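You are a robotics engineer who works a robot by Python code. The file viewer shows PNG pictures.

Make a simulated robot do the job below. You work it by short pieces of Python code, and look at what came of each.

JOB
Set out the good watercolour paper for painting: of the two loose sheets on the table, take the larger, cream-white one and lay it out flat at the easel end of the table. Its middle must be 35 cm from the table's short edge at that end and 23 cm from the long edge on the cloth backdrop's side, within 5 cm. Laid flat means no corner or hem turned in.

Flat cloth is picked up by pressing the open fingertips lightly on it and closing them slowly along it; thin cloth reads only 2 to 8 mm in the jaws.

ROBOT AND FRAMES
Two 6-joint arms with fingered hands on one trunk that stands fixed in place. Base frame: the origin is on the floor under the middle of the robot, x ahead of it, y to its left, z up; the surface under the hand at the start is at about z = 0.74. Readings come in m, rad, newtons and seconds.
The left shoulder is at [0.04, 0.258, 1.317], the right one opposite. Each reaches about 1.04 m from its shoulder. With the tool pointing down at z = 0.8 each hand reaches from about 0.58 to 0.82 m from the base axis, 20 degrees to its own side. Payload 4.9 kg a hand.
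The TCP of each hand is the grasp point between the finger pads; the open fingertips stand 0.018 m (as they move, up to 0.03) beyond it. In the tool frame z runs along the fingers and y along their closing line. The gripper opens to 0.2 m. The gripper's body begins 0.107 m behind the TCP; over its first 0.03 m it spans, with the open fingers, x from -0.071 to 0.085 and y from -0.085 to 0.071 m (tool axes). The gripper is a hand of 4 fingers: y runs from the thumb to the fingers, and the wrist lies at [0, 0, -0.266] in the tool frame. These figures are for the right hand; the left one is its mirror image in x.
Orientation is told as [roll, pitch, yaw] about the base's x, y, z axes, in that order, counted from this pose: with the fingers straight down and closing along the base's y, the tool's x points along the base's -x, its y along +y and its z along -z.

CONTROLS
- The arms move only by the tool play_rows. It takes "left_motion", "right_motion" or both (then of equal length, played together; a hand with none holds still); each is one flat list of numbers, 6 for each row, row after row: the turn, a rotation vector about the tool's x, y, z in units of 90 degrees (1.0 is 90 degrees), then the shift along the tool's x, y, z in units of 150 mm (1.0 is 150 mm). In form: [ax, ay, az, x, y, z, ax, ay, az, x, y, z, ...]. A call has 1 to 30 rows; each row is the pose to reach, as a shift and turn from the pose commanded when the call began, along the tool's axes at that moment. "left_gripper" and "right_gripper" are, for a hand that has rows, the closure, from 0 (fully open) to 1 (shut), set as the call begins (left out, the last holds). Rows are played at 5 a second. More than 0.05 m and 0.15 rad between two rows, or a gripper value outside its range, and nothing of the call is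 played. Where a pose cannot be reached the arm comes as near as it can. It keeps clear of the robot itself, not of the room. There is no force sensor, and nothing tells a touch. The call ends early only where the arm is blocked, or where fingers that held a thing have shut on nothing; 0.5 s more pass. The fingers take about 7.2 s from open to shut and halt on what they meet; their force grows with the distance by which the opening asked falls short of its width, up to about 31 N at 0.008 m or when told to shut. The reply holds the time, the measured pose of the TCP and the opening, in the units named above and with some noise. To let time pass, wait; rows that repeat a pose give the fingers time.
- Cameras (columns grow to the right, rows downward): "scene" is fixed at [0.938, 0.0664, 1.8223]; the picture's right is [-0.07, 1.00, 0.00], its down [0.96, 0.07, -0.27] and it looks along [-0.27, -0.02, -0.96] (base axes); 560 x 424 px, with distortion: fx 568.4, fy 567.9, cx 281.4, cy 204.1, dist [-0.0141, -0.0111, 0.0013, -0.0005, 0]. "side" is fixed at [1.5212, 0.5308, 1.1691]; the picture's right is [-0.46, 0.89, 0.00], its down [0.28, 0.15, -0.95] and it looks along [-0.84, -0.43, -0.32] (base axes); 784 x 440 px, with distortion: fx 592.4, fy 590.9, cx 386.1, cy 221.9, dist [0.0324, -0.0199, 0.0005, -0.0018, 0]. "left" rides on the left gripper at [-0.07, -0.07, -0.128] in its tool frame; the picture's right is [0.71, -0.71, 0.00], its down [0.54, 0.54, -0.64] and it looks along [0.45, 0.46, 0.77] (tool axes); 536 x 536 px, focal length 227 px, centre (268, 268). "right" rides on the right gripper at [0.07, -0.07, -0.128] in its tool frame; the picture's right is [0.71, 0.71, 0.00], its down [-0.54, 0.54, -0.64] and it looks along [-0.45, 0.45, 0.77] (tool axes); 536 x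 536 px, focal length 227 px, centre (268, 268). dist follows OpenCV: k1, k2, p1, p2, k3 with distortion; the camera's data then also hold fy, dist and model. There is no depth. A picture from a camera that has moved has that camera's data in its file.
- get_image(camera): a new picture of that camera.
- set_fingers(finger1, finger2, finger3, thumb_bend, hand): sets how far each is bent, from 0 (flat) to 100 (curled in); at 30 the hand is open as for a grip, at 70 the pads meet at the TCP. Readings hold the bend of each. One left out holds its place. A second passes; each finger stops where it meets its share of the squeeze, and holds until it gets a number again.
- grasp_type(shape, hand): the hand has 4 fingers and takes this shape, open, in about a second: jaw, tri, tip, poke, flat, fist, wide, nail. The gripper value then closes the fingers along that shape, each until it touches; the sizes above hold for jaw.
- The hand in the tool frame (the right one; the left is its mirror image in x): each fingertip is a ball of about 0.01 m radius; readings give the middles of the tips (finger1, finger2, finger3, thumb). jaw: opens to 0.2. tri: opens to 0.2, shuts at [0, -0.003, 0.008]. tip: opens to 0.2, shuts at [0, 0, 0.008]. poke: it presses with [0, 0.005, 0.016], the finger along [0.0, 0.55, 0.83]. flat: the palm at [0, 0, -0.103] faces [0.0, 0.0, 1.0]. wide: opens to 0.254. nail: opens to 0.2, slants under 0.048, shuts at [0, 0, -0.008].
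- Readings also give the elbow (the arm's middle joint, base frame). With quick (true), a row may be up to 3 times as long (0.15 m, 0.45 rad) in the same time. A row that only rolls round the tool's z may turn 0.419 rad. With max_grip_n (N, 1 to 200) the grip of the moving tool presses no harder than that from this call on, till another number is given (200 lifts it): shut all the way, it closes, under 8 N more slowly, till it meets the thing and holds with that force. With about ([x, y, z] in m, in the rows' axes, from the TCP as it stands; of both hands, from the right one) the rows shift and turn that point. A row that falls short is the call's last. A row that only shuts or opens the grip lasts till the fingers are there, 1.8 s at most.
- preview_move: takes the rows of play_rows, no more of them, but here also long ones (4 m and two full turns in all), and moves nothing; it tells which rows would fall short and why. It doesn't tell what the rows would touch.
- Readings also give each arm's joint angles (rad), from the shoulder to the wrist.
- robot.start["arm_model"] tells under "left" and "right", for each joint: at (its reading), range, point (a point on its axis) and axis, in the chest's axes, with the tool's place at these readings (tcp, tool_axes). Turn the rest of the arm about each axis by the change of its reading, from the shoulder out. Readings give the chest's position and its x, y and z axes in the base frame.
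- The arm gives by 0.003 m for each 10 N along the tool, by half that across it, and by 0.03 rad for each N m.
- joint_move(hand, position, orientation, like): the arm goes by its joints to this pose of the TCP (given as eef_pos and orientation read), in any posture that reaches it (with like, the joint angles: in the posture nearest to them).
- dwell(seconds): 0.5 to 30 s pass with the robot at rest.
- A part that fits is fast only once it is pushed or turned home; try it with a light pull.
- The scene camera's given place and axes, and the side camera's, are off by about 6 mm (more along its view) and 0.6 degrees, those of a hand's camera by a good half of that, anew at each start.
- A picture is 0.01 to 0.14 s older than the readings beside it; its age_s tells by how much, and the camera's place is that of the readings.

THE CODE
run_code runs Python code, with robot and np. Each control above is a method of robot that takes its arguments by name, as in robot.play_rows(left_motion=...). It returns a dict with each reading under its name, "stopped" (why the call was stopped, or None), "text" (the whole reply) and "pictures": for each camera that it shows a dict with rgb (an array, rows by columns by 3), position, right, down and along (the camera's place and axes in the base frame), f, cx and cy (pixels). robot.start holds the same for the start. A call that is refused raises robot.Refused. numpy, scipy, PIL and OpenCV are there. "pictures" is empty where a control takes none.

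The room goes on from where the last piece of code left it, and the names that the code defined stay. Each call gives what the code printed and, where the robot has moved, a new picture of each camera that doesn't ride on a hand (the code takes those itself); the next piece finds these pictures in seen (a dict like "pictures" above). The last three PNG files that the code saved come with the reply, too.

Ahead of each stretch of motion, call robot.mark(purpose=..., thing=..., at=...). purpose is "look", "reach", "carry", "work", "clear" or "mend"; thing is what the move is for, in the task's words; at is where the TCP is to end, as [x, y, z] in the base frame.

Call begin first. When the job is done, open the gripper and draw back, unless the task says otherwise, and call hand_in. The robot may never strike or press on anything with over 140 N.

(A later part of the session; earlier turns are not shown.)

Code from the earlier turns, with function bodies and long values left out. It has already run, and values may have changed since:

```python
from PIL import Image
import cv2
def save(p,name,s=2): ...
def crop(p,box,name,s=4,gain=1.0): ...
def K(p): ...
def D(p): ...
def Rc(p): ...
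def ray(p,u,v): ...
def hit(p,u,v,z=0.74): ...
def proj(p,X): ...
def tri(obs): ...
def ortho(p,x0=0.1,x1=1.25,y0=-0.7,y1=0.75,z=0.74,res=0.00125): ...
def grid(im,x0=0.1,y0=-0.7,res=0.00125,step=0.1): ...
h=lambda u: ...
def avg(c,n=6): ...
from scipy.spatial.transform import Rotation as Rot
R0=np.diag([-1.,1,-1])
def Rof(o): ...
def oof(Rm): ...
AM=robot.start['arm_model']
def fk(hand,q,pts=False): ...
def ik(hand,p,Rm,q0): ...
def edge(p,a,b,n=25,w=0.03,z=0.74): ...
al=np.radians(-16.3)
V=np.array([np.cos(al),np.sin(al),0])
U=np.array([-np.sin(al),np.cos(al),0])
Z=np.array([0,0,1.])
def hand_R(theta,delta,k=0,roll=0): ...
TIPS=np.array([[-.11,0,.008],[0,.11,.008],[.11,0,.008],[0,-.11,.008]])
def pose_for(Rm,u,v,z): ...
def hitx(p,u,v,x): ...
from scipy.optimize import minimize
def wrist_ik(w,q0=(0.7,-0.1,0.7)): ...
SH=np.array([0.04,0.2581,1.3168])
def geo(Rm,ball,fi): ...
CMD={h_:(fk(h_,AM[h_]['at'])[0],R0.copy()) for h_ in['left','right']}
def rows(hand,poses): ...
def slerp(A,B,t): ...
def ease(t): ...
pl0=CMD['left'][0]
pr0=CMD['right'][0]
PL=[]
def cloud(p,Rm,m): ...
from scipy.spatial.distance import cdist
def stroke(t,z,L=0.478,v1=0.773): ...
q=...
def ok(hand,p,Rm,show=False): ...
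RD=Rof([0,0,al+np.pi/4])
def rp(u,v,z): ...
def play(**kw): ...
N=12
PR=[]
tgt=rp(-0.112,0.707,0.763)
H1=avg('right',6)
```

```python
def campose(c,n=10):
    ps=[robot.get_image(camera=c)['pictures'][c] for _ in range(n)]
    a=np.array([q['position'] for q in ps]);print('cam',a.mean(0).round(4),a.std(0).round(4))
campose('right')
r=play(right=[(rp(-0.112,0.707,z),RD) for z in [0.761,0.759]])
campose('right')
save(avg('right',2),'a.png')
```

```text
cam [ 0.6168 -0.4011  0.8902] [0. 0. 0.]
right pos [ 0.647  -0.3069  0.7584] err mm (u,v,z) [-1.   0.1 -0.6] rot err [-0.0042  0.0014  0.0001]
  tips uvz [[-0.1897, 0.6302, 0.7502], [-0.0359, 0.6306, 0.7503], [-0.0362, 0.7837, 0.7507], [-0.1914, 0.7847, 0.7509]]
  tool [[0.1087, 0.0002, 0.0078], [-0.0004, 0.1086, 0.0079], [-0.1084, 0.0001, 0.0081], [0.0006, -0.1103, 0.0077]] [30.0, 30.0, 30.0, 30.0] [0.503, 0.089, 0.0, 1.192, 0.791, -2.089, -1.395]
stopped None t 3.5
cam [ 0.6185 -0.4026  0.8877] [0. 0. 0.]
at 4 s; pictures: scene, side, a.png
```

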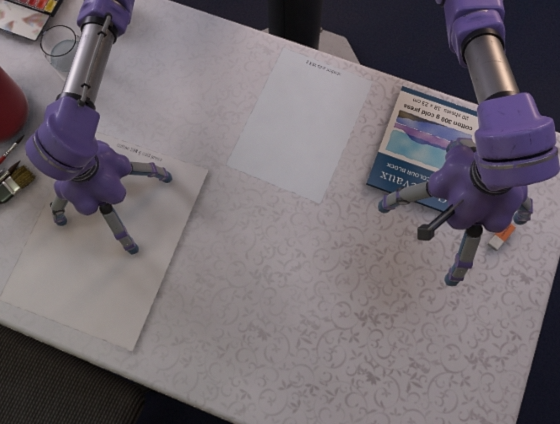

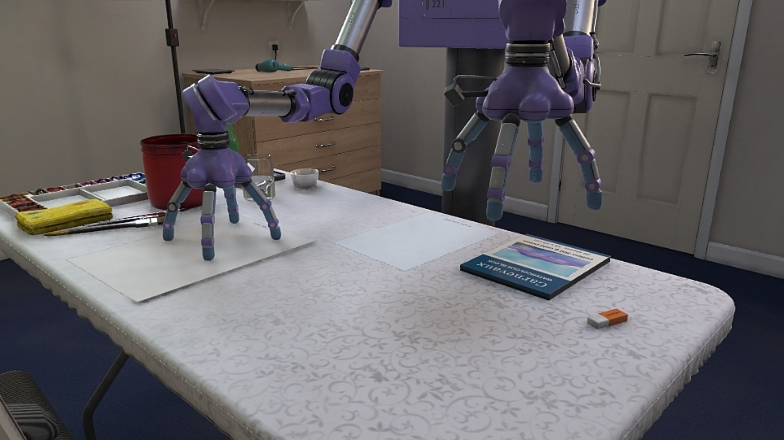

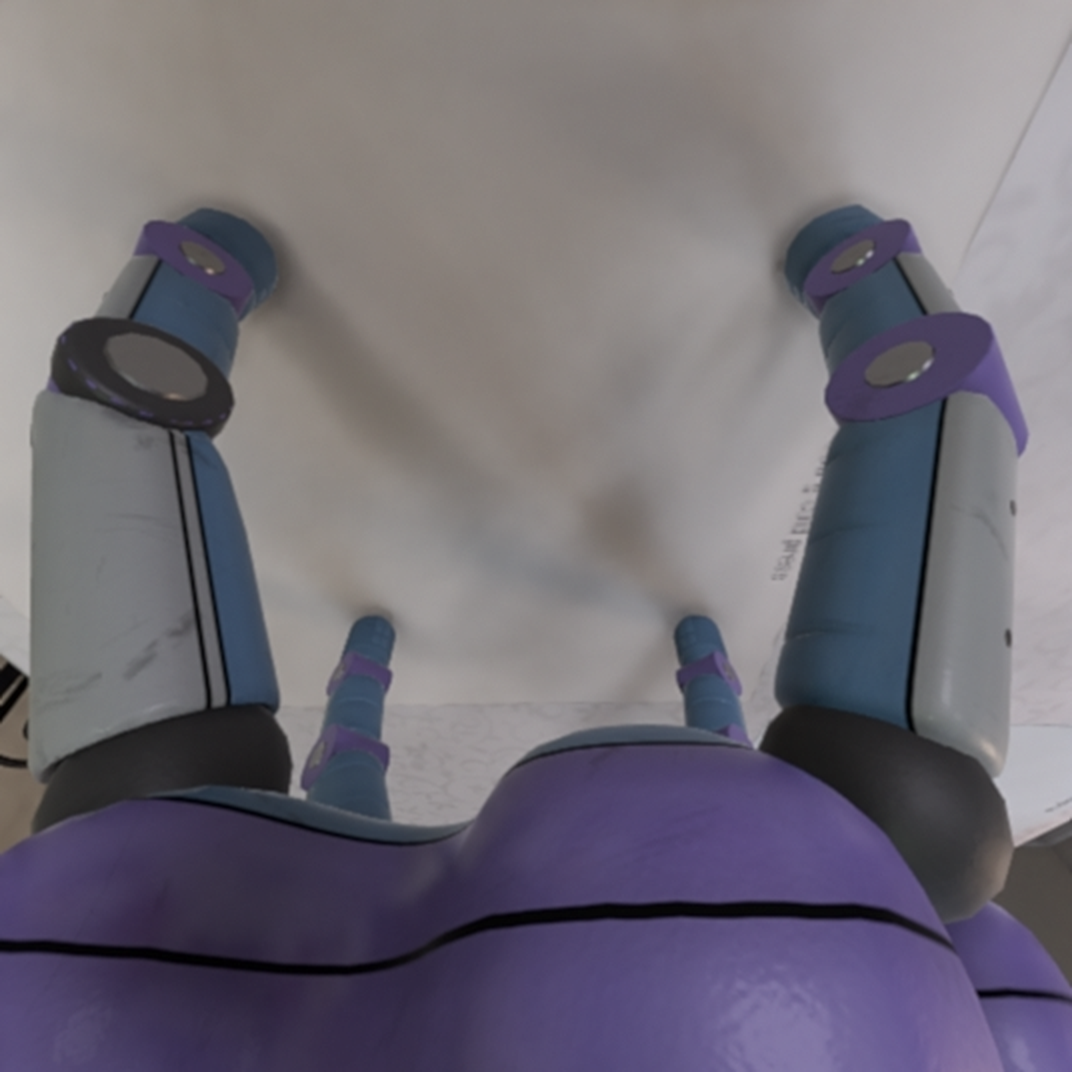

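```python
H2=avg('right',6)
r=play(right=[(rp(-0.112,0.707,0.757),RD)])
H3=avg('right',6);print(H3['position'])
def flow(a,b,boxes):
    ga=cv2.cvtColor(a['rgb'],cv2.COLOR_RGB2GRAY).astype(np.float32);gb=cv2.cvtColor(b['rgb'],cv2.COLOR_RGB2GRAY).astype(np.float32);o=[]
    for x0,y0,x1,y1 in boxes:
        M=np.array([[1,0,x0],[0,1,y0]],np.float32)
        try: cc,M=cv2.findTransformECC(ga[y0:y1,x0:x1],gb,M,cv2.MOTION_TRANSLATION,(3,100,1e-6),None,3);o.append((round(float(M[0,2]-x0),2),round(float(M[1,2]-y0),2),round(cc,2)))
        except Exception as e: o.append(None)
    return o
bx=[(205,358,260,395),(0,325,14,385),(508,405,535,435)]
print(flow(H1,H2,bx),flow(H2,H3,bx))
save(H3,'a.png')
```

```text
right pos [ 0.6474 -0.3059  0.7584] err mm (u,v,z) [0.1 0.2 1.4] rot err [-0.0007 -0.0007  0.0021]
  tips uvz [[-0.1895, 0.6297, 0.7509], [-0.0344, 0.6291, 0.75], [-0.035, 0.7837, 0.7503], [-0.1902, 0.785, 0.7508]]
  tool [[0.1097, 0.0002, 0.0075], [0.0002, 0.1101, 0.0083], [-0.1084, 0.0001, 0.0081], [0.0006, -0.1103, 0.0077]] [30.0, 30.0, 30.0, 30.0] [0.508, 0.087, 0.0, 1.183, 0.787, -2.089, -1.396]
stopped None t 4.2
[ 0.6201 -0.4028  0.8869]
[(-0.58, 0.73, 0.99), (-0.19, 1.7, 0.99), (3.0, 2.42, 1.0)] [(-0.32, 0.27, 1.0), (-1.94, 1.14, 1.0), (-0.04, -0.51, 1.0)]
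at 4 s; pictures: scene, side, a.png
```

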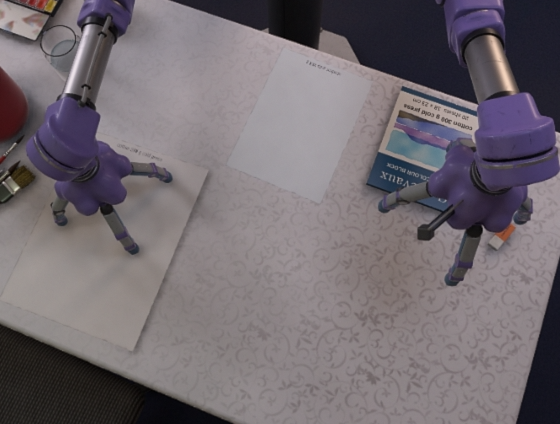

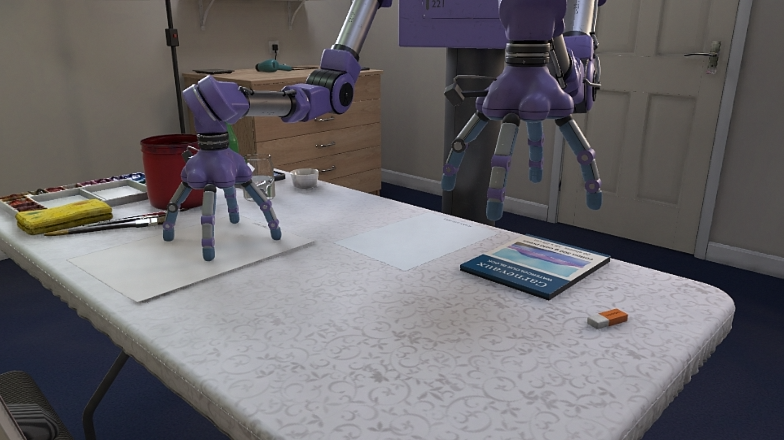

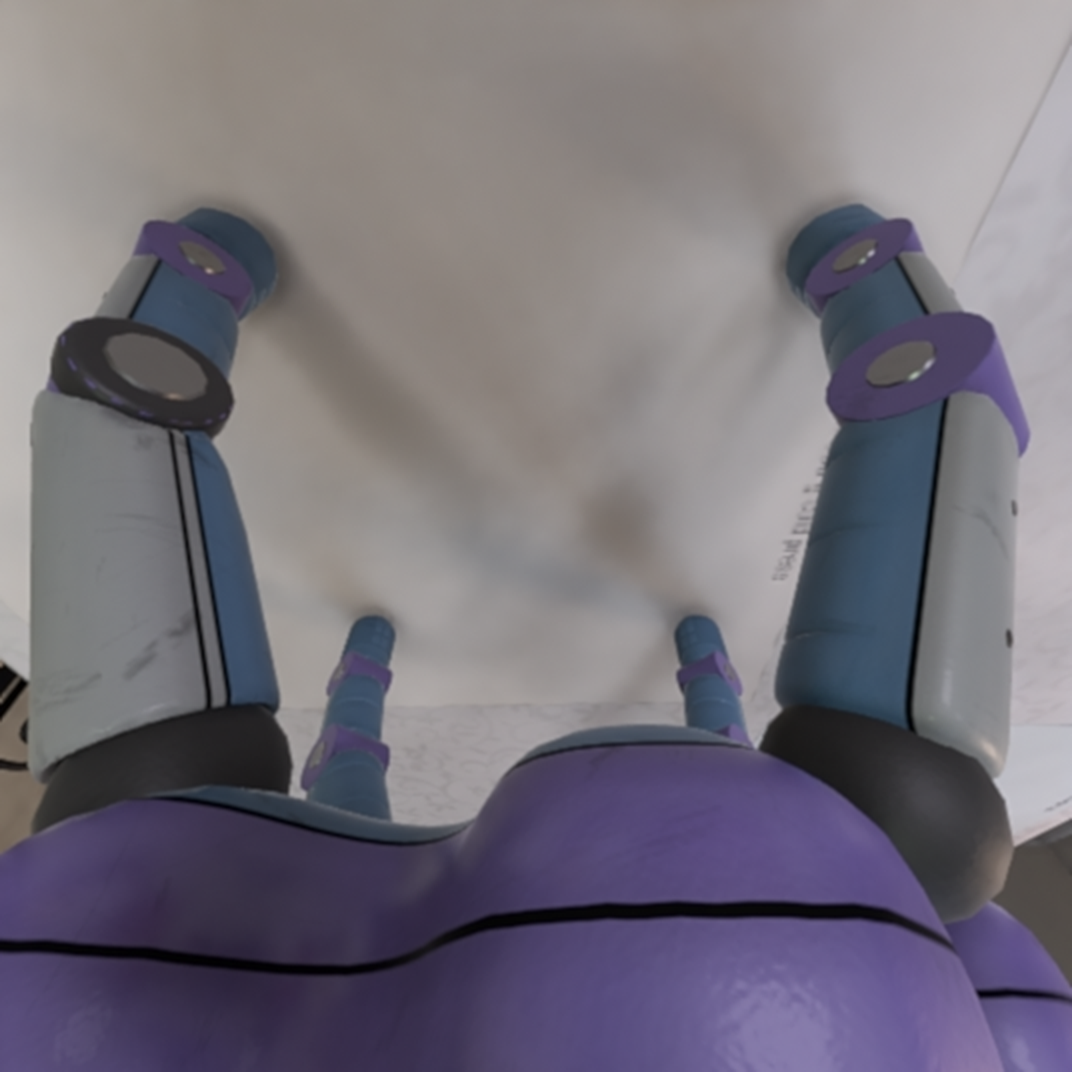

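```python
robot.mark(purpose='carry',thing='larger cream-white sheet',at=[float(a) for a in rp(0.15,0.708,0.757)])
r=play(right=[(rp(-0.112+0.06*ease(i/8),0.707,0.757),RD) for i in range(1,9)])
H4=avg('right',3);save(H4,'a.png');print(flow(H3,H4,[(382,255,396,295)]))
```

```text
right pos [ 0.6639 -0.2485  0.758 ] err mm (u,v,z) [-0.2 -0.   1. ] rot err [-0.0035 -0.0007  0.0021]
  tips uvz [[-0.1298, 0.6294, 0.7503], [0.0254, 0.6288, 0.7494], [0.0262, 0.7842, 0.7502], [-0.1304, 0.7847, 0.7506]]
  tool [[0.1097, 0.0002, 0.0075], [0.0002, 0.1101, 0.0083], [-0.11, 0.0006, 0.008], [0.0006, -0.1103, 0.0077]] [30.0, 30.0, 30.0, 30.0] [0.555, -0.016, 0.0, 1.115, 0.675, -2.053, -1.375]
stopped None t 6.3
[(-0.37, 0.01, 0.99)]
at 6 s; pictures: scene, side, a.png
```

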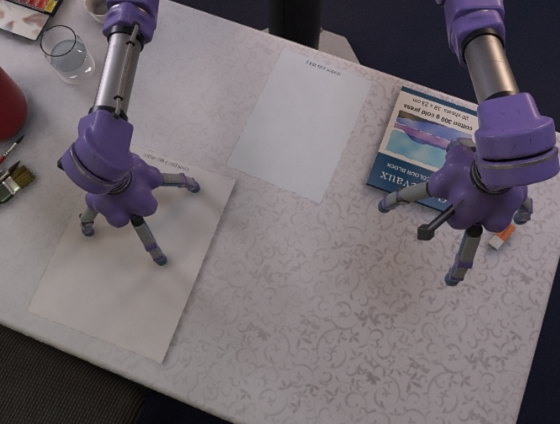

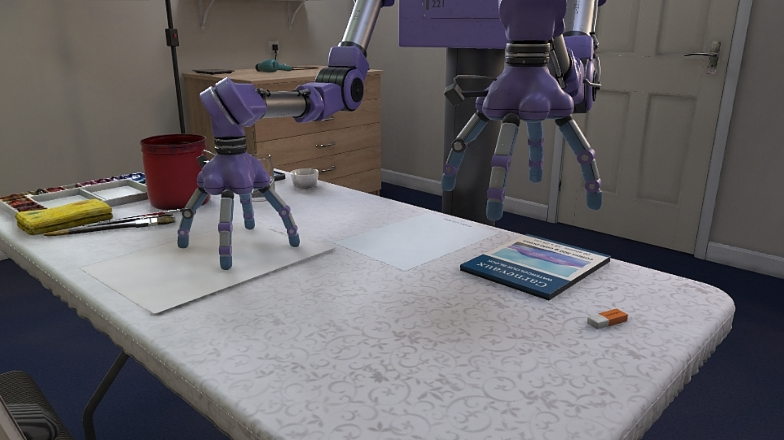

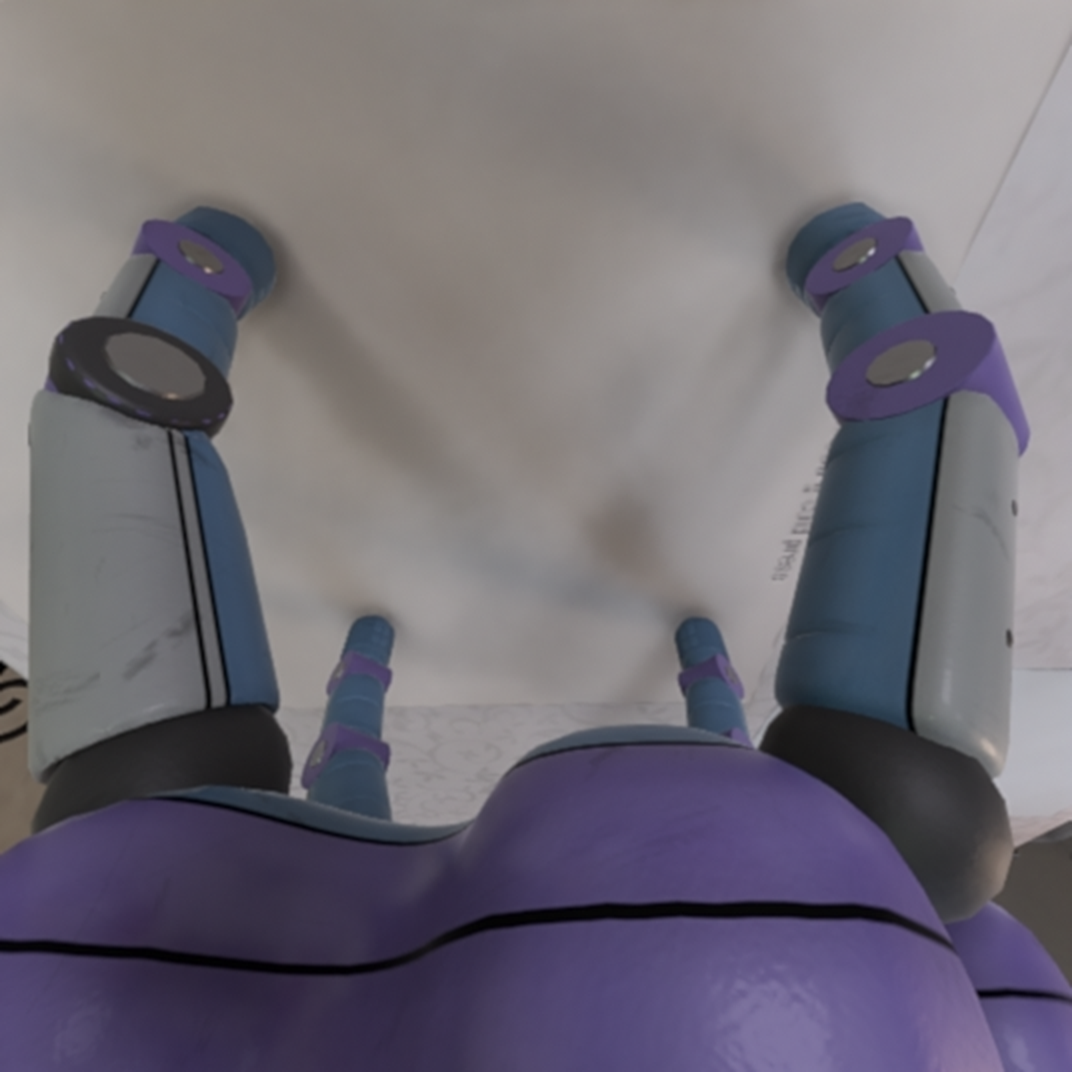

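```python
MID=np.array([0.055,-0.055,0.0077])
print((RD@MID)@U,(RD@MID)@V)
UB0=-0.112+0.06+(RD@MID)@U;UB1=0.285
def push(s,ub1=UB1):
    g=np.clip((s-0.15)/0.85,0,1);g=(np.sqrt(g*g+0.15**2)-0.15)/(np.sqrt(1+0.15**2)-0.15)
    th=np.radians(55)*g;Rm=Rot.from_rotvec(V*th).as_matrix()@RD
    b=rp(UB0+s*(ub1-UB0),0.707-0.004*ease((s-0.5)/0.5),0.7493-0.0008*ease(s/0.35))
    return (b-Rm@MID,Rm)
q=np.array(r['right_joint angles'])
for s in np.linspace(0,1,11):
    a=push(s);q,e=ik('right',*a,q);c=cloud(*a,1)
    print(round(s,1),q.round(2),round(e,4),'tool z',(a[1][:,2]@U).round(2),'cam h',round(c[-3,2]-0.74,3),'gap',cdist(c,cloud(*CMD['left'],-1)).min().round(3),'d',np.linalg.norm(c[-1]-SH*[1,-1,1]).round(4))
print(robot.preview_move(right_motion=rows('right',[push(s) for s in np.linspace(0,1,25)]))['text'])
```

```text
-0.07778174593052023 -3.9193378014874045e-18
0.0 [ 0.56 -0.02  0.    1.11  0.67 -2.05 -1.38] 0.0 tool z 0.0 cam h 0.152 gap 0.388 d 0.6898
0.1 [ 0.6  -0.08  0.    1.04  0.6  -2.01 -1.36] 0.0 tool z 0.0 cam h 0.152 gap 0.349 d 0.7021
0.2 [ 0.65 -0.14  0.    0.95  0.54 -1.95 -1.35] 0.0 tool z 0.01 cam h 0.151 gap 0.311 d 0.715
0.3 [ 0.68 -0.16  0.    0.91  0.57 -1.9  -1.36] 0.0 tool z 0.09 cam h 0.148 gap 0.274 d 0.7206
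0.4 [ 0.69 -0.18  0.    0.9   0.63 -1.84 -1.38] 0.0 tool z 0.2 cam h 0.143 gap 0.239 d 0.7232
0.5 [ 0.7  -0.19  0.    0.88  0.7  -1.76 -1.42] 0.0 tool z 0.32 cam h 0.135 gap 0.202 d 0.7259
0.6 [ 0.71 -0.2   0.    0.85  0.77 -1.67 -1.47] 0.0 tool z 0.43 cam h 0.125 gap 0.167 d 0.7297
0.7 [ 0.72 -0.2   0.    0.81  0.85 -1.57 -1.54] 0.0 tool z 0.54 cam h 0.113 gap 0.135 d 0.7349
0.8 [ 0.74 -0.21  0.    0.74  0.94 -1.46 -1.64] 0.0 tool z 0.65 cam h 0.099 gap 0.106 d 0.7424
0.9 [ 0.78 -0.21  0.    0.63  1.04 -1.34 -1.77] 0.0 tool z 0.74 cam h 0.084 gap 0.081 d 0.7529
1.0 [ 0.86 -0.22  0.    0.43  1.19 -1.2  -1.97] 0.0 tool z 0.82 cam h 0.067 gap 0.062 d 0.7671
every row is in reach
right fingertips at the last pose, as now bent (base frame): [[0.68, 0.098, 0.748], [0.705, 0.184, 0.876], [0.855, 0.14, 0.876], [0.83, 0.055, 0.748]]
at 6 s; pictures: scene, side
```

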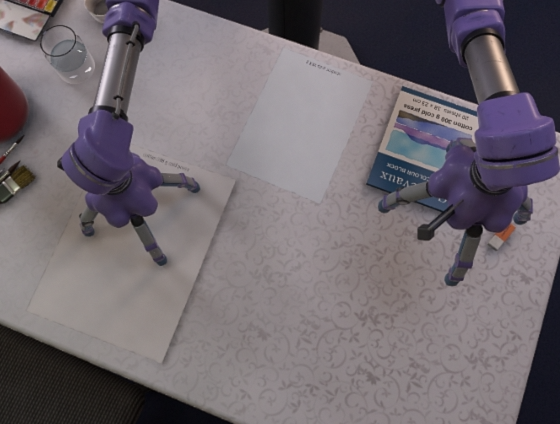

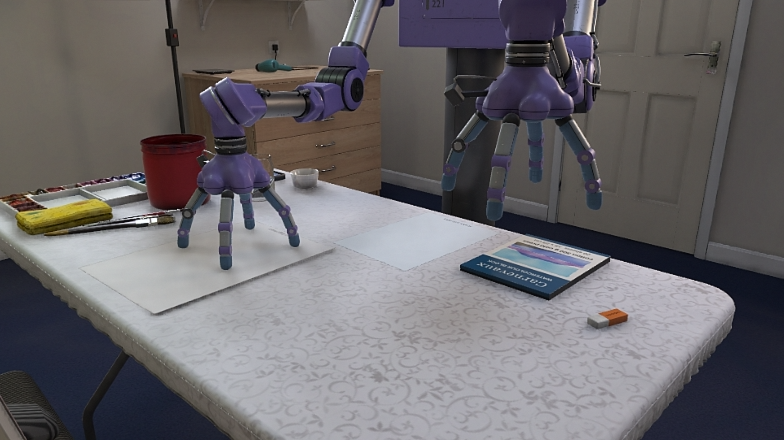

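```python
def trap(n,a=0.25):
    t=(np.arange(n)+0.5)/n;v=np.minimum(1,np.minimum(t,1-t)/a);return np.cumsum(v)/v.sum()
robot.mark(purpose='carry',thing='larger cream-white sheet',at=[float(a) for a in push(1)[0]])
r=play(right=[push(0.55*s) for s in trap(20)])
H5=avg('right',3);save(H5,'a.png')
```

```text
right pos [ 0.7261 -0.0377  0.7868] err mm (u,v,z) [0.  0.6 2.1] rot err [-0.0014 -0.0142 -0.0013]
  tips uvz [[0.0982, 0.6297, 0.7518], [0.2432, 0.6296, 0.807], [0.2433, 0.7849, 0.8077], [0.0971, 0.785, 0.7514]]
  tool [[0.1097, 0.0002, 0.0075], [0.0002, 0.1101, 0.0083], [-0.11, 0.0006, 0.008], [0.0006, -0.1103, 0.0077]] [30.0, 30.0, 30.0, 30.0] [0.719, -0.197, 0.0, 0.852, 0.719, -1.724, -1.436]
stopped None t 10.9
at 11 s; pictures: scene, side, a.png
```

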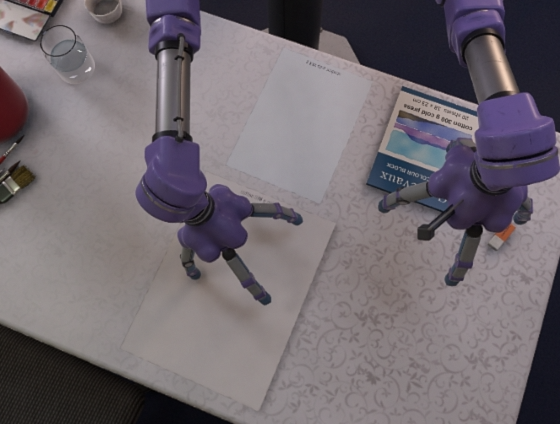

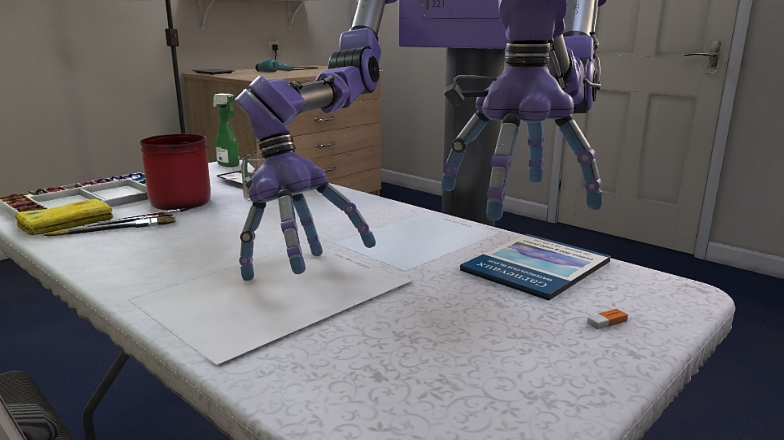

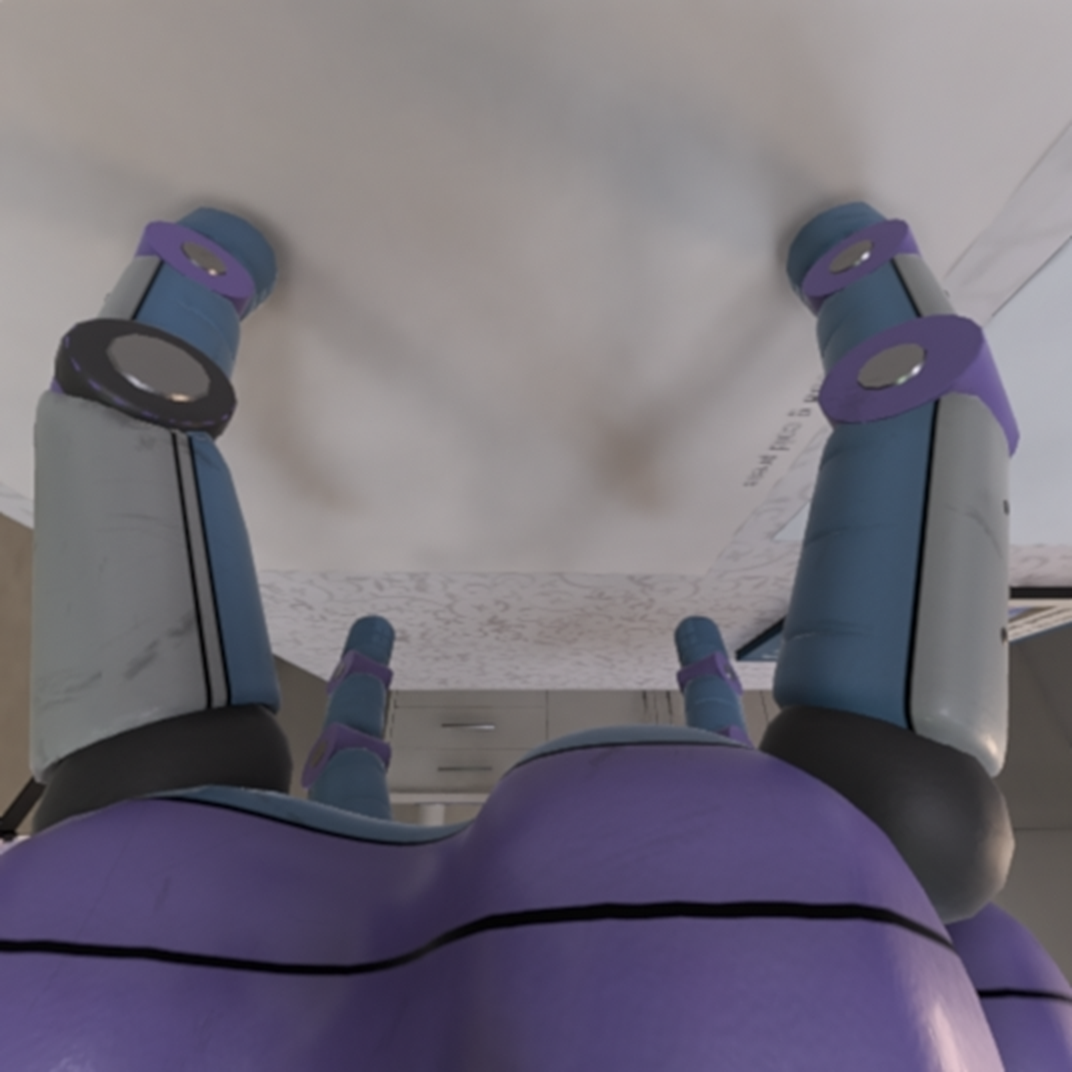

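```python
def ortho_t(p,u0=-0.3,u1=0.85,v0=0.2,v1=1.06,z=0.7405,res=0.001):
    vs=np.arange(v0,v1,res);us=np.arange(u0,u1,res);Vv,Uu=np.meshgrid(vs,us,indexing='ij')
    X=Uu.ravel()[:,None]*U+Vv.ravel()[:,None]*V+z*Z
    uv=proj(p,X).reshape(Uu.shape+(2,)).astype(np.float32)
    im=cv2.remap(p['rgb'],uv[...,0],uv[...,1],cv2.INTER_CUBIC)
    return grid(im,v0,u0,res)
B={c:avg(c,4) for c in['scene','side']}
Image.fromarray(ortho_t(B['scene'])).save('a.png');Image.fromarray(ortho_t(B['side'])).save('b.png')
X=hit(H5,h(520),h(689));print(X@U)
```

```text
0.7445867916806709
at 11 s; pictures: a.png, b.png
```

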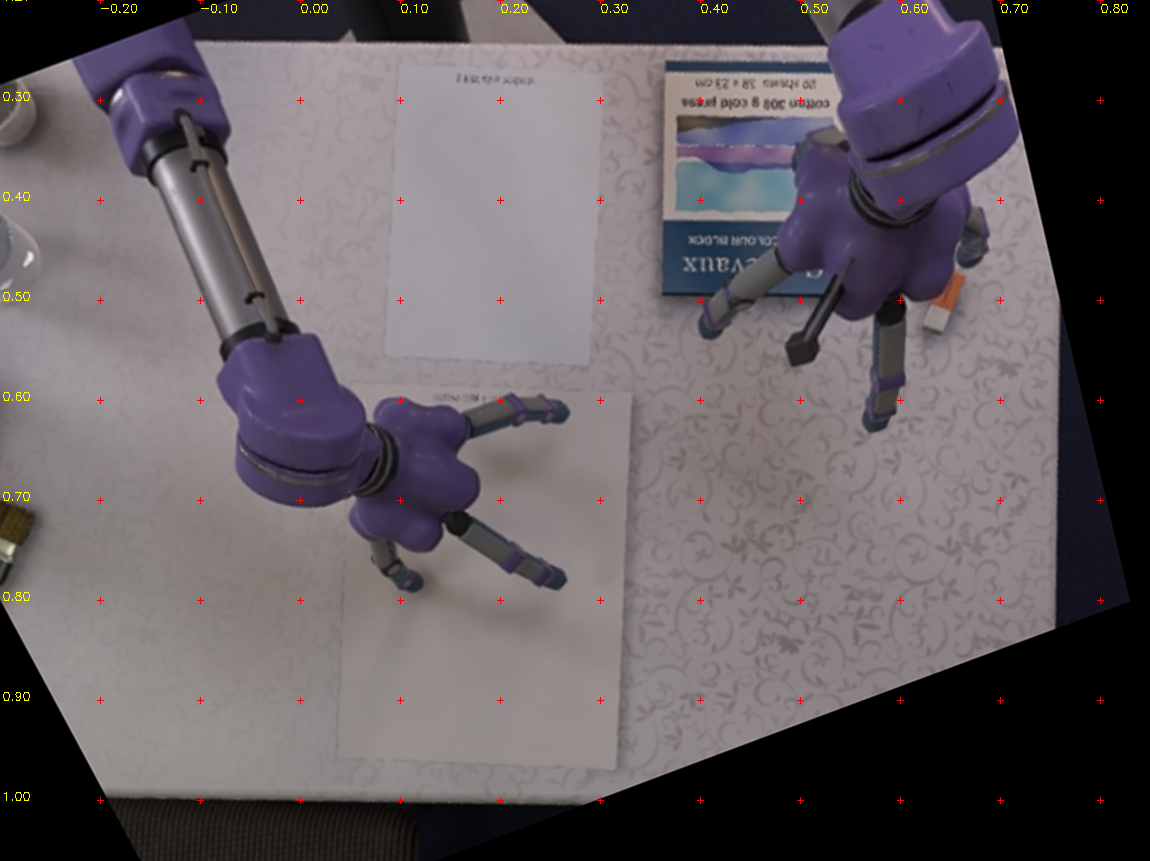

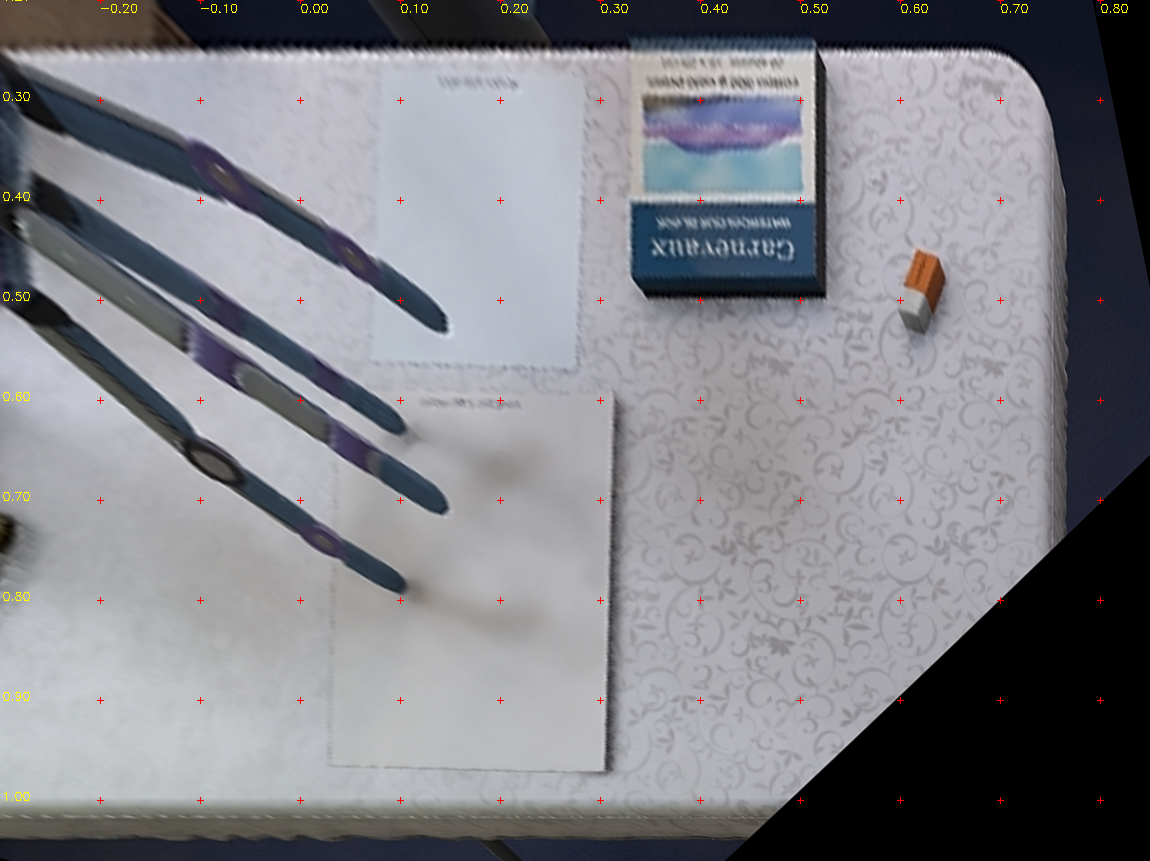

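```python
p_,R_=CMD['right'];b_=p_+R_@MID;th0=Rot.from_matrix(R_@RD.T).as_rotvec()@V
def push2(s):
    th=th0+s*(np.radians(56)-th0);Rm=Rot.from_rotvec(V*th).as_matrix()@RD
    b=rp(b_@U+s*(0.30-b_@U),b_@V+(0.698-b_@V)*ease((s-0.3)/0.7),0.7485+0.0003*s)
    return (b-Rm@MID,Rm)
path=[push2(s) for s in trap(24)]
print(ik('right',*path[-1],r['right_joint angles']),cdist(cloud(*path[-1],1),cloud(*CMD['left'],-1)).min())
t=robot.preview_move(right_motion=rows('right',path))['text'];print(t)
if t.startswith('every row'):
    robot.mark(purpose='carry',thing='larger cream-white sheet',at=[float(a) for a in path[-1][0]])
    r=play(right=path)
    H6=avg('right',3);save(H6,'c.png')
    B={c:avg(c,4) for c in['scene','side']}
    Image.fromarray(ortho_t(B['scene'])).save('a.png');Image.fromarray(ortho_t(B['side'])).save('b.png')
```

```text
(array([ 0.88653904, -0.2328779 ,  0.        ,  0.37306058,  1.21066778,
       -1.15899574, -2.01480074]), np.float64(1.159038498566246e-11)) 0.0544235875965599
every row is in reach
right fingertips at the last pose, as now bent (base frame): [[0.68, 0.114, 0.749], [0.704, 0.198, 0.878], [0.853, 0.154, 0.878], [0.829, 0.07, 0.749]]
right pos [0.7656 0.1271 0.8204] err mm (u,v,z) [-0.2  1.2  2.8] rot err [-0.0015 -0.0197 -0.0012]
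  tips uvz [[0.2985, 0.6215, 0.7526], [0.3885, 0.6211, 0.8791], [0.3883, 0.7765, 0.8799], [0.298, 0.7768, 0.752]]
  tool [[0.1097, 0.0002, 0.0075], [0.0002, 0.1101, 0.0083], [-0.11, 0.0006, 0.008], [0.0006, -0.1103, 0.0077]] [30.0, 30.0, 30.0, 30.0] [0.89, -0.237, 0.0, 0.384, 1.178, -1.166, -1.983]
stopped None t 16.2
at 16 s; pictures: scene, side, c.png, a.png, b.png
```

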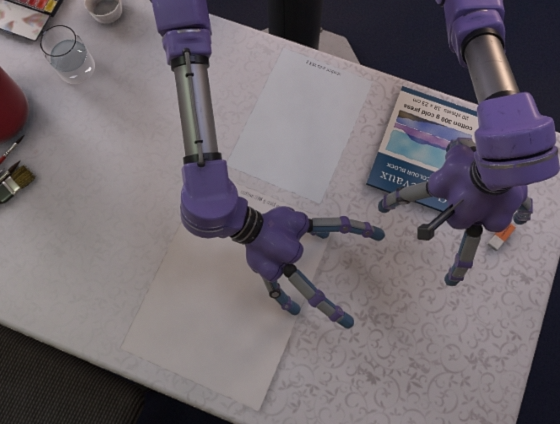

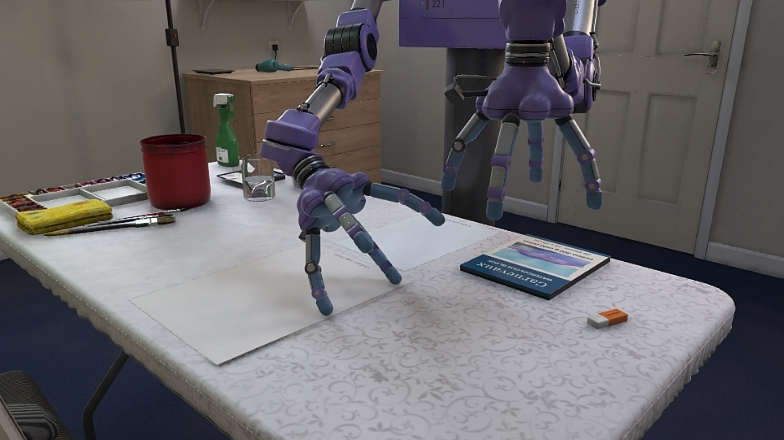

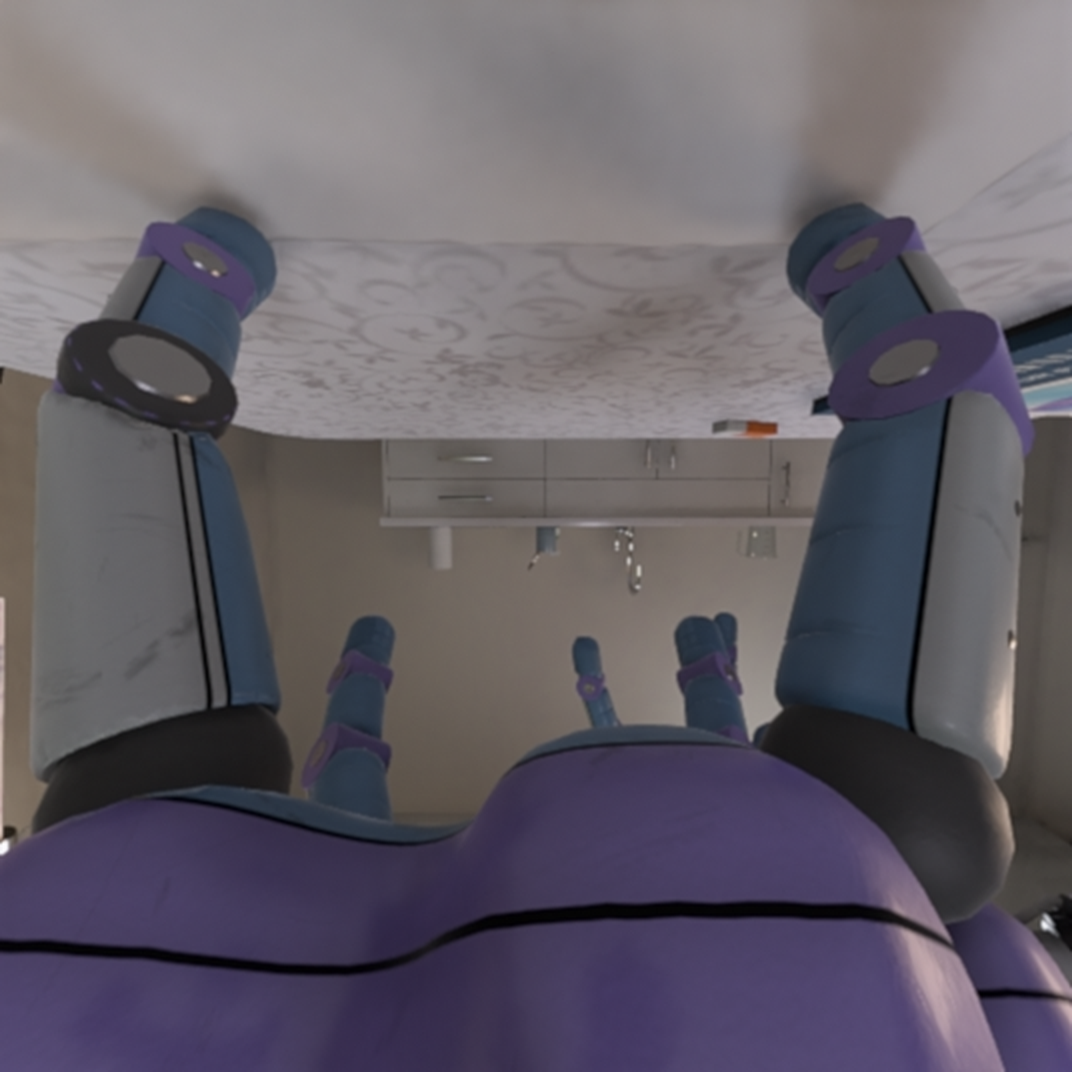

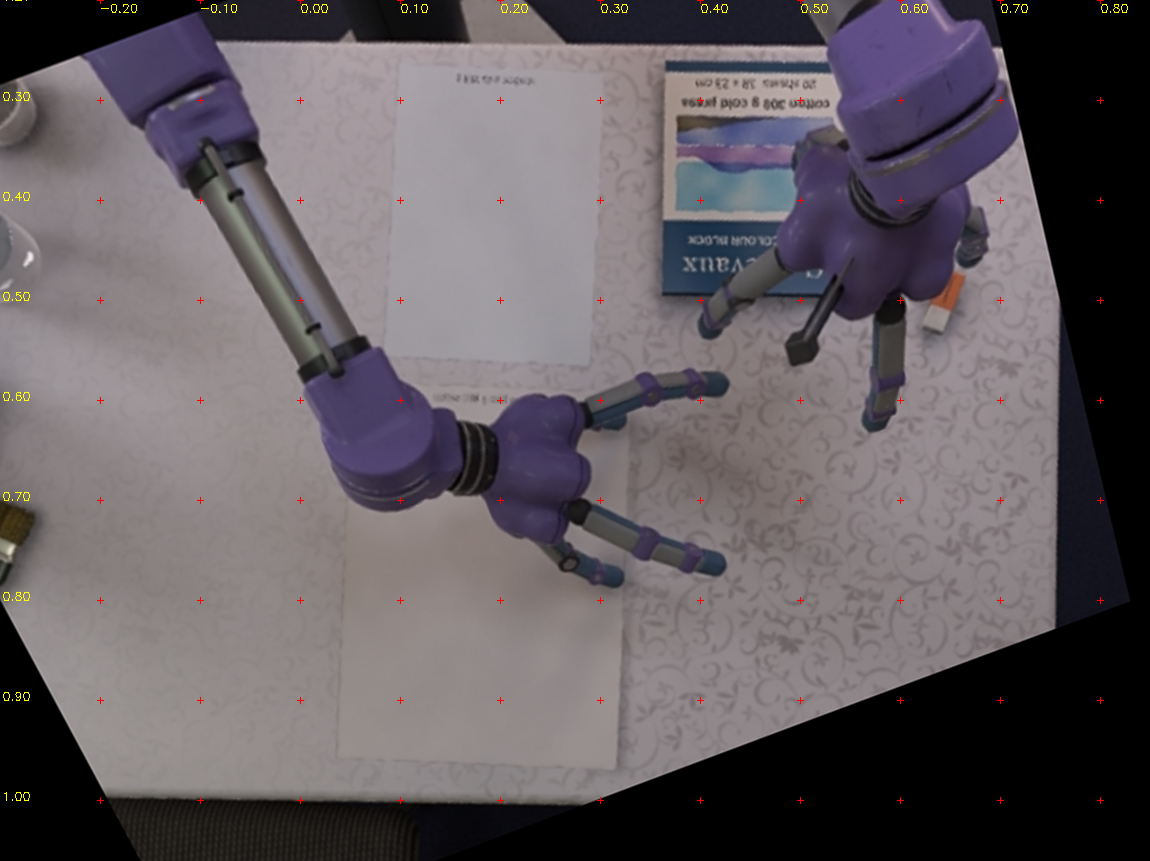

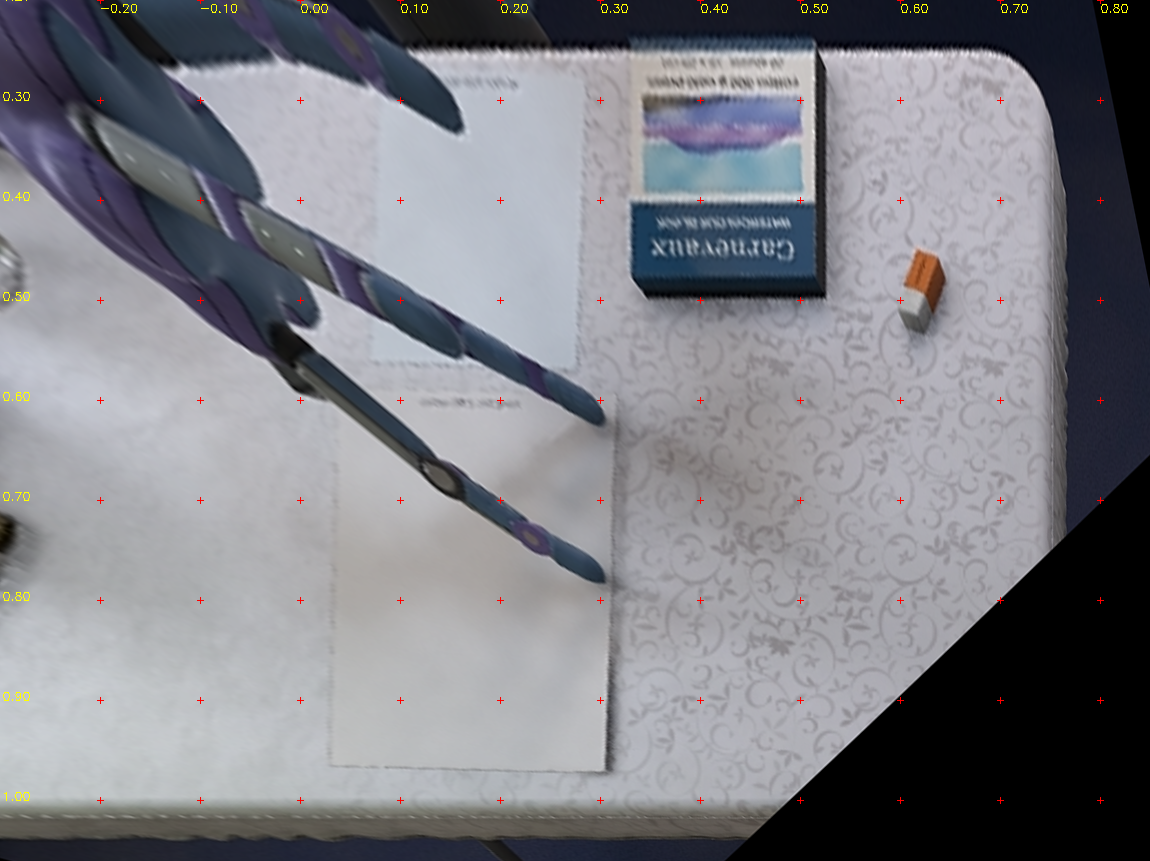

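```python
yaw=al-np.radians(8);RY=Rof([0,0,yaw])
ML=(TIPS[0]+TIPS[3])/2   # between finger1 (far) and thumb (trailing)
m=RY@ML;m[2]=0;m/=np.linalg.norm(m)
RL=Rot.from_rotvec(np.cross(Z,m)*np.radians(4)).as_matrix()@RY
UVZ=np.array([U,V,Z])
def lp(u,v,zb): return (rp(u,v,zb-(RL@ML)[2]),RL)
print((UVZ@(lp(0.25,0.633,0.7503)[0]+TIPS@RL.T).T).T.round(4))
for u in [0.24,0.25,0.36,0.462,0.472]:
    q,e=ik('left',*lp(u,0.633,0.748),AM['left']['at']);print(u,q.round(3),round(e,4))
N=22;pa,Ra_=CMD['right'];ba=pa+Ra_@MID;bb=rp(-0.08,0.70,0.90)+RD@MID
PR=[];PL=[];hov=lp(0.245,0.633,0.7525)[0]
for i in range(1,N+1):
    s=ease((i-1)/16);Rm=slerp(Ra_,RD,s);b=ba+s*(bb-ba);b[2]=ba[2]+(bb[2]-ba[2])*(0.2*ease(i/5)+0.8*s)
    PR.append((b-Rm@MID,Rm))
    t=(i-4)/(N-4);p=pl0+ease(t/0.85)*(hov-pl0);p[2]=pl0[2]+ease((t-0.1)/0.9)*(hov[2]-pl0[2]);PL.append((p,slerp(R0,RL,ease(t/0.85))))
print('gap',np.round([cdist(cloud(*a,-1),cloud(*b,1)).min() for a,b in zip(PL,PR)],3))
print('low R',np.round([cloud(*a,1)[:,2].min() for a in PR],3));print('low L',np.round([cloud(*a,-1)[:,2].min() for a in PL],3))
ex=[lp(u,0.633,0.748) for u in np.linspace(0.245,0.467,8)]
print(robot.preview_move(left_motion=rows('left',PL+ex),right_motion=rows('right',PR+[PR[-1]]*8))['text'])
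```

```text
[[0.2353 0.7415 0.7503]
 [0.3592 0.6481 0.7612]
 [0.2656 0.5238 0.7612]
 [0.1417 0.6172 0.7503]]
0.24 [ 0.724 -0.334  0.     0.776  0.309 -1.909  1.999] 0.0
0.25 [ 0.726 -0.319  0.     0.78   0.321 -1.911  1.989] 0.0
0.36 [ 0.779 -0.157  0.     0.738  0.432 -1.89   1.87 ] 0.0
0.462 [ 0.907 -0.013  0.     0.529  0.47  -1.759  1.71 ] 0.0
0.472 [ 0.928 -0.     0.     0.49   0.467 -1.735  1.689] 0.0
gap [0.052 0.048 0.046 0.047 0.057 0.071 0.084 0.098 0.112 0.125 0.139 0.15
 0.16  0.169 0.174 0.176 0.171 0.165 0.164 0.167 0.17  0.171]
low R [0.752 0.76  0.772 0.785 0.795 0.804 0.814 0.824 0.835 0.845 0.856 0.865
 0.874 0.881 0.887 0.891 0.892 0.892 0.892 0.892 0.892 0.892]
low L [0.928 0.928 0.928 0.928 0.928 0.928 0.925 0.918 0.909 0.898 0.884 0.869
 0.853 0.837 0.821 0.806 0.791 0.779 0.768 0.76  0.754 0.752]
left hand would fall short: row 15, 16, 17, 18, 19, 20, 21, 22, 23, 24 (row 15: the arm would meet the robot's body; short by 0.016 m and 0.017 rad; another posture of the arm reaches the last pose)
left fingertips at the last pose, as now bent (base frame): [[0.839, 0.226, 0.748], [0.784, 0.371, 0.759], [0.638, 0.316, 0.759], [0.693, 0.171, 0.748]]
right fingertips at the last pose, as now bent (base frame): [[0.553, -0.326, 0.892], [0.597, -0.177, 0.892], [0.746, -0.22, 0.892], [0.702, -0.37, 0.892]]
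at 16 s; pictures: scene, side
```

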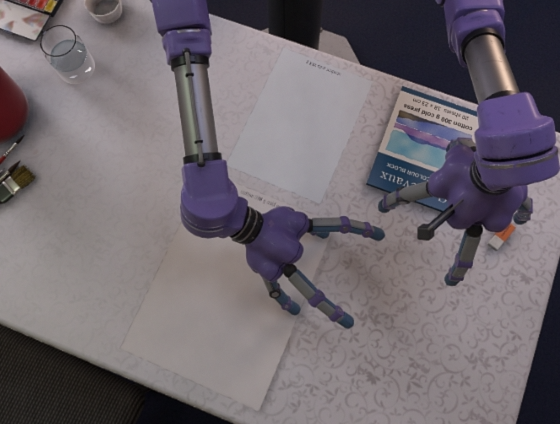

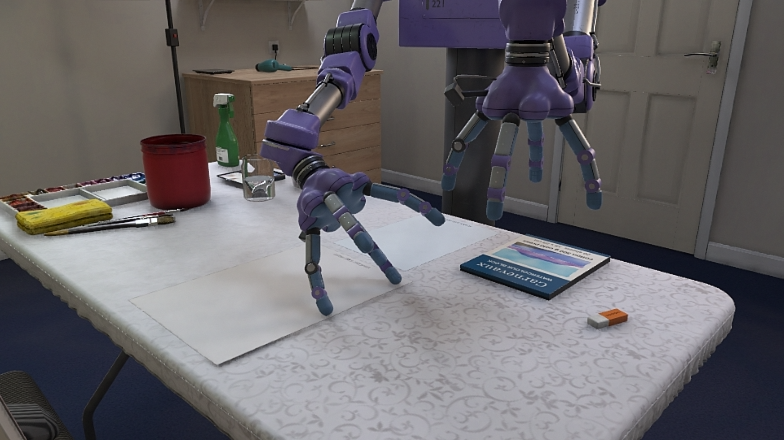

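```python
for n,(a,b) in dict(lead1=(100,238),lead2=(300,239),lead3=(530,241),lead4=(780,245),near1=(1070,136),near2=(935,230)).items():
    print(n,(UVZ@hit(H6,h(a),h(b),0.7415)).round(4))
for n,(a,b) in dict(near1=(1070,123),near2=(945,285),corner=(706,574),small=(1070,238),smallc=(775,541)).items():
    print('H5',n,(UVZ@hit(H5,h(a),h(b),0.7405)).round(4))
def mkRL(rot,tilt):
    RY=Rof([0,0,al-np.radians(rot)]);m=RY@ML;m[2]=0;m/=np.linalg.norm(m)
    return Rot.from_rotvec(np.cross(Z,m)*np.radians(tilt)).as_matrix()@RY
def approach(hov):
    PL=[]
    for i in range(1,N+1):
        t=(i-4)/(N-4);d=UVZ@(hov-pl0)
        p=pl0+UVZ.T@(d*[ease(t/0.9),ease(t/0.75),ease((t-0.1)/0.9)]);PL.append((p,slerp(R0,RL,ease(t/0.85))))
    return PL
RL=mkRL(7,3)
for v in [0.635,0.645]:
  for u in [0.26,0.27,0.275,0.28,0.285,0.29]:
    PL=approach(lp(u,v,0.7525)[0]);ex=[lp(u,v,0.7475)]+[lp(u+0.222*s,v-0.008*s,0.7475) for s in np.linspace(0.03,1,7)]
    t=robot.preview_move(left_motion=rows('left',PL+ex),right_motion=rows('right',PR+[PR[-1]]*8))['text'].split('\n')[0]
    print(u,v,ik('left',*ex[0],AM['left']['at'])[0][:4].round(2),ik('left',*ex[-1],AM['left']['at'])[0][:4].round(2),t[:140])
```

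```text
lead1 [0.3083 0.8207 0.7415]
lead2 [0.3088 0.7652 0.7415]
lead3 [0.3099 0.7009 0.7415]
lead4 [0.312  0.6294 0.7415]
near1 [0.2727 0.5924 0.7415]
near2 [0.3047 0.5915 0.7415]
H5 near1 [0.0732 0.5885 0.7405]
H5 near2 [0.1104 0.587  0.7405]
H5 corner [0.3175 0.5895 0.7405]
H5 small [0.0973 0.5636 0.7405]
H5 smallc [0.2692 0.5638 0.7405]
0.26 0.635 [ 0.73 -0.3   0.    0.78] [0.9  0.02 0.   0.54] left hand would fall short: row 18, 19, 20, 21, 22, 23, 24 (row 18: the arm would meet the robot's body; short by 0.011 m and 0.017 rad; ano
0.27 0.635 [ 0.73 -0.28  0.    0.78] [0.92 0.03 0.   0.5 ] left hand would fall short: row 20, 21 (row 20: the arm would meet the robot's body; short by 0.007 m and 0.0 rad; another posture of the ar
0.275 0.635 [ 0.73 -0.28  0.    0.78] [0.93 0.04 0.   0.47] every row is in reach
0.28 0.635 [ 0.73 -0.27  0.    0.78] [0.95 0.05 0.   0.45] every row is in reach
0.285 0.635 [ 0.74 -0.26  0.    0.78] [0.97 0.05 0.   0.41] every row is in reach
0.29 0.635 [ 0.74 -0.25  0.    0.78] [0.98 0.06 0.   0.38] every row is in reach
0.26 0.645 [ 0.78 -0.29  0.    0.7 ] [0.98 0.02 0.   0.38] every row is in reach
0.27 0.645 [ 0.78 -0.28  0.    0.7 ] [1.03 0.03 0.   0.29] every row is in reach
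0.275 0.645 [ 0.78 -0.27  0.    0.7 ] [1.08 0.04 0.   0.19] every row is in reach
0.28 0.645 [ 0.78 -0.27  0.    0.7 ] [1.1  0.04 0.   0.17] every row is in reach
0.285 0.645 [ 0.79 -0.26  0.    0.7 ] [1.1  0.05 0.   0.17] every row is in reach
0.29 0.645 [ 0.79 -0.25  0.    0.7 ] [1.1  0.05 0.   0.17] left hand would fall short: row 30 (row 30: the arm is stretched; short by 0.01 m and 0.0 rad; no clear posture reaches the last pose from h
at 16 s; pictures: scene, side
```

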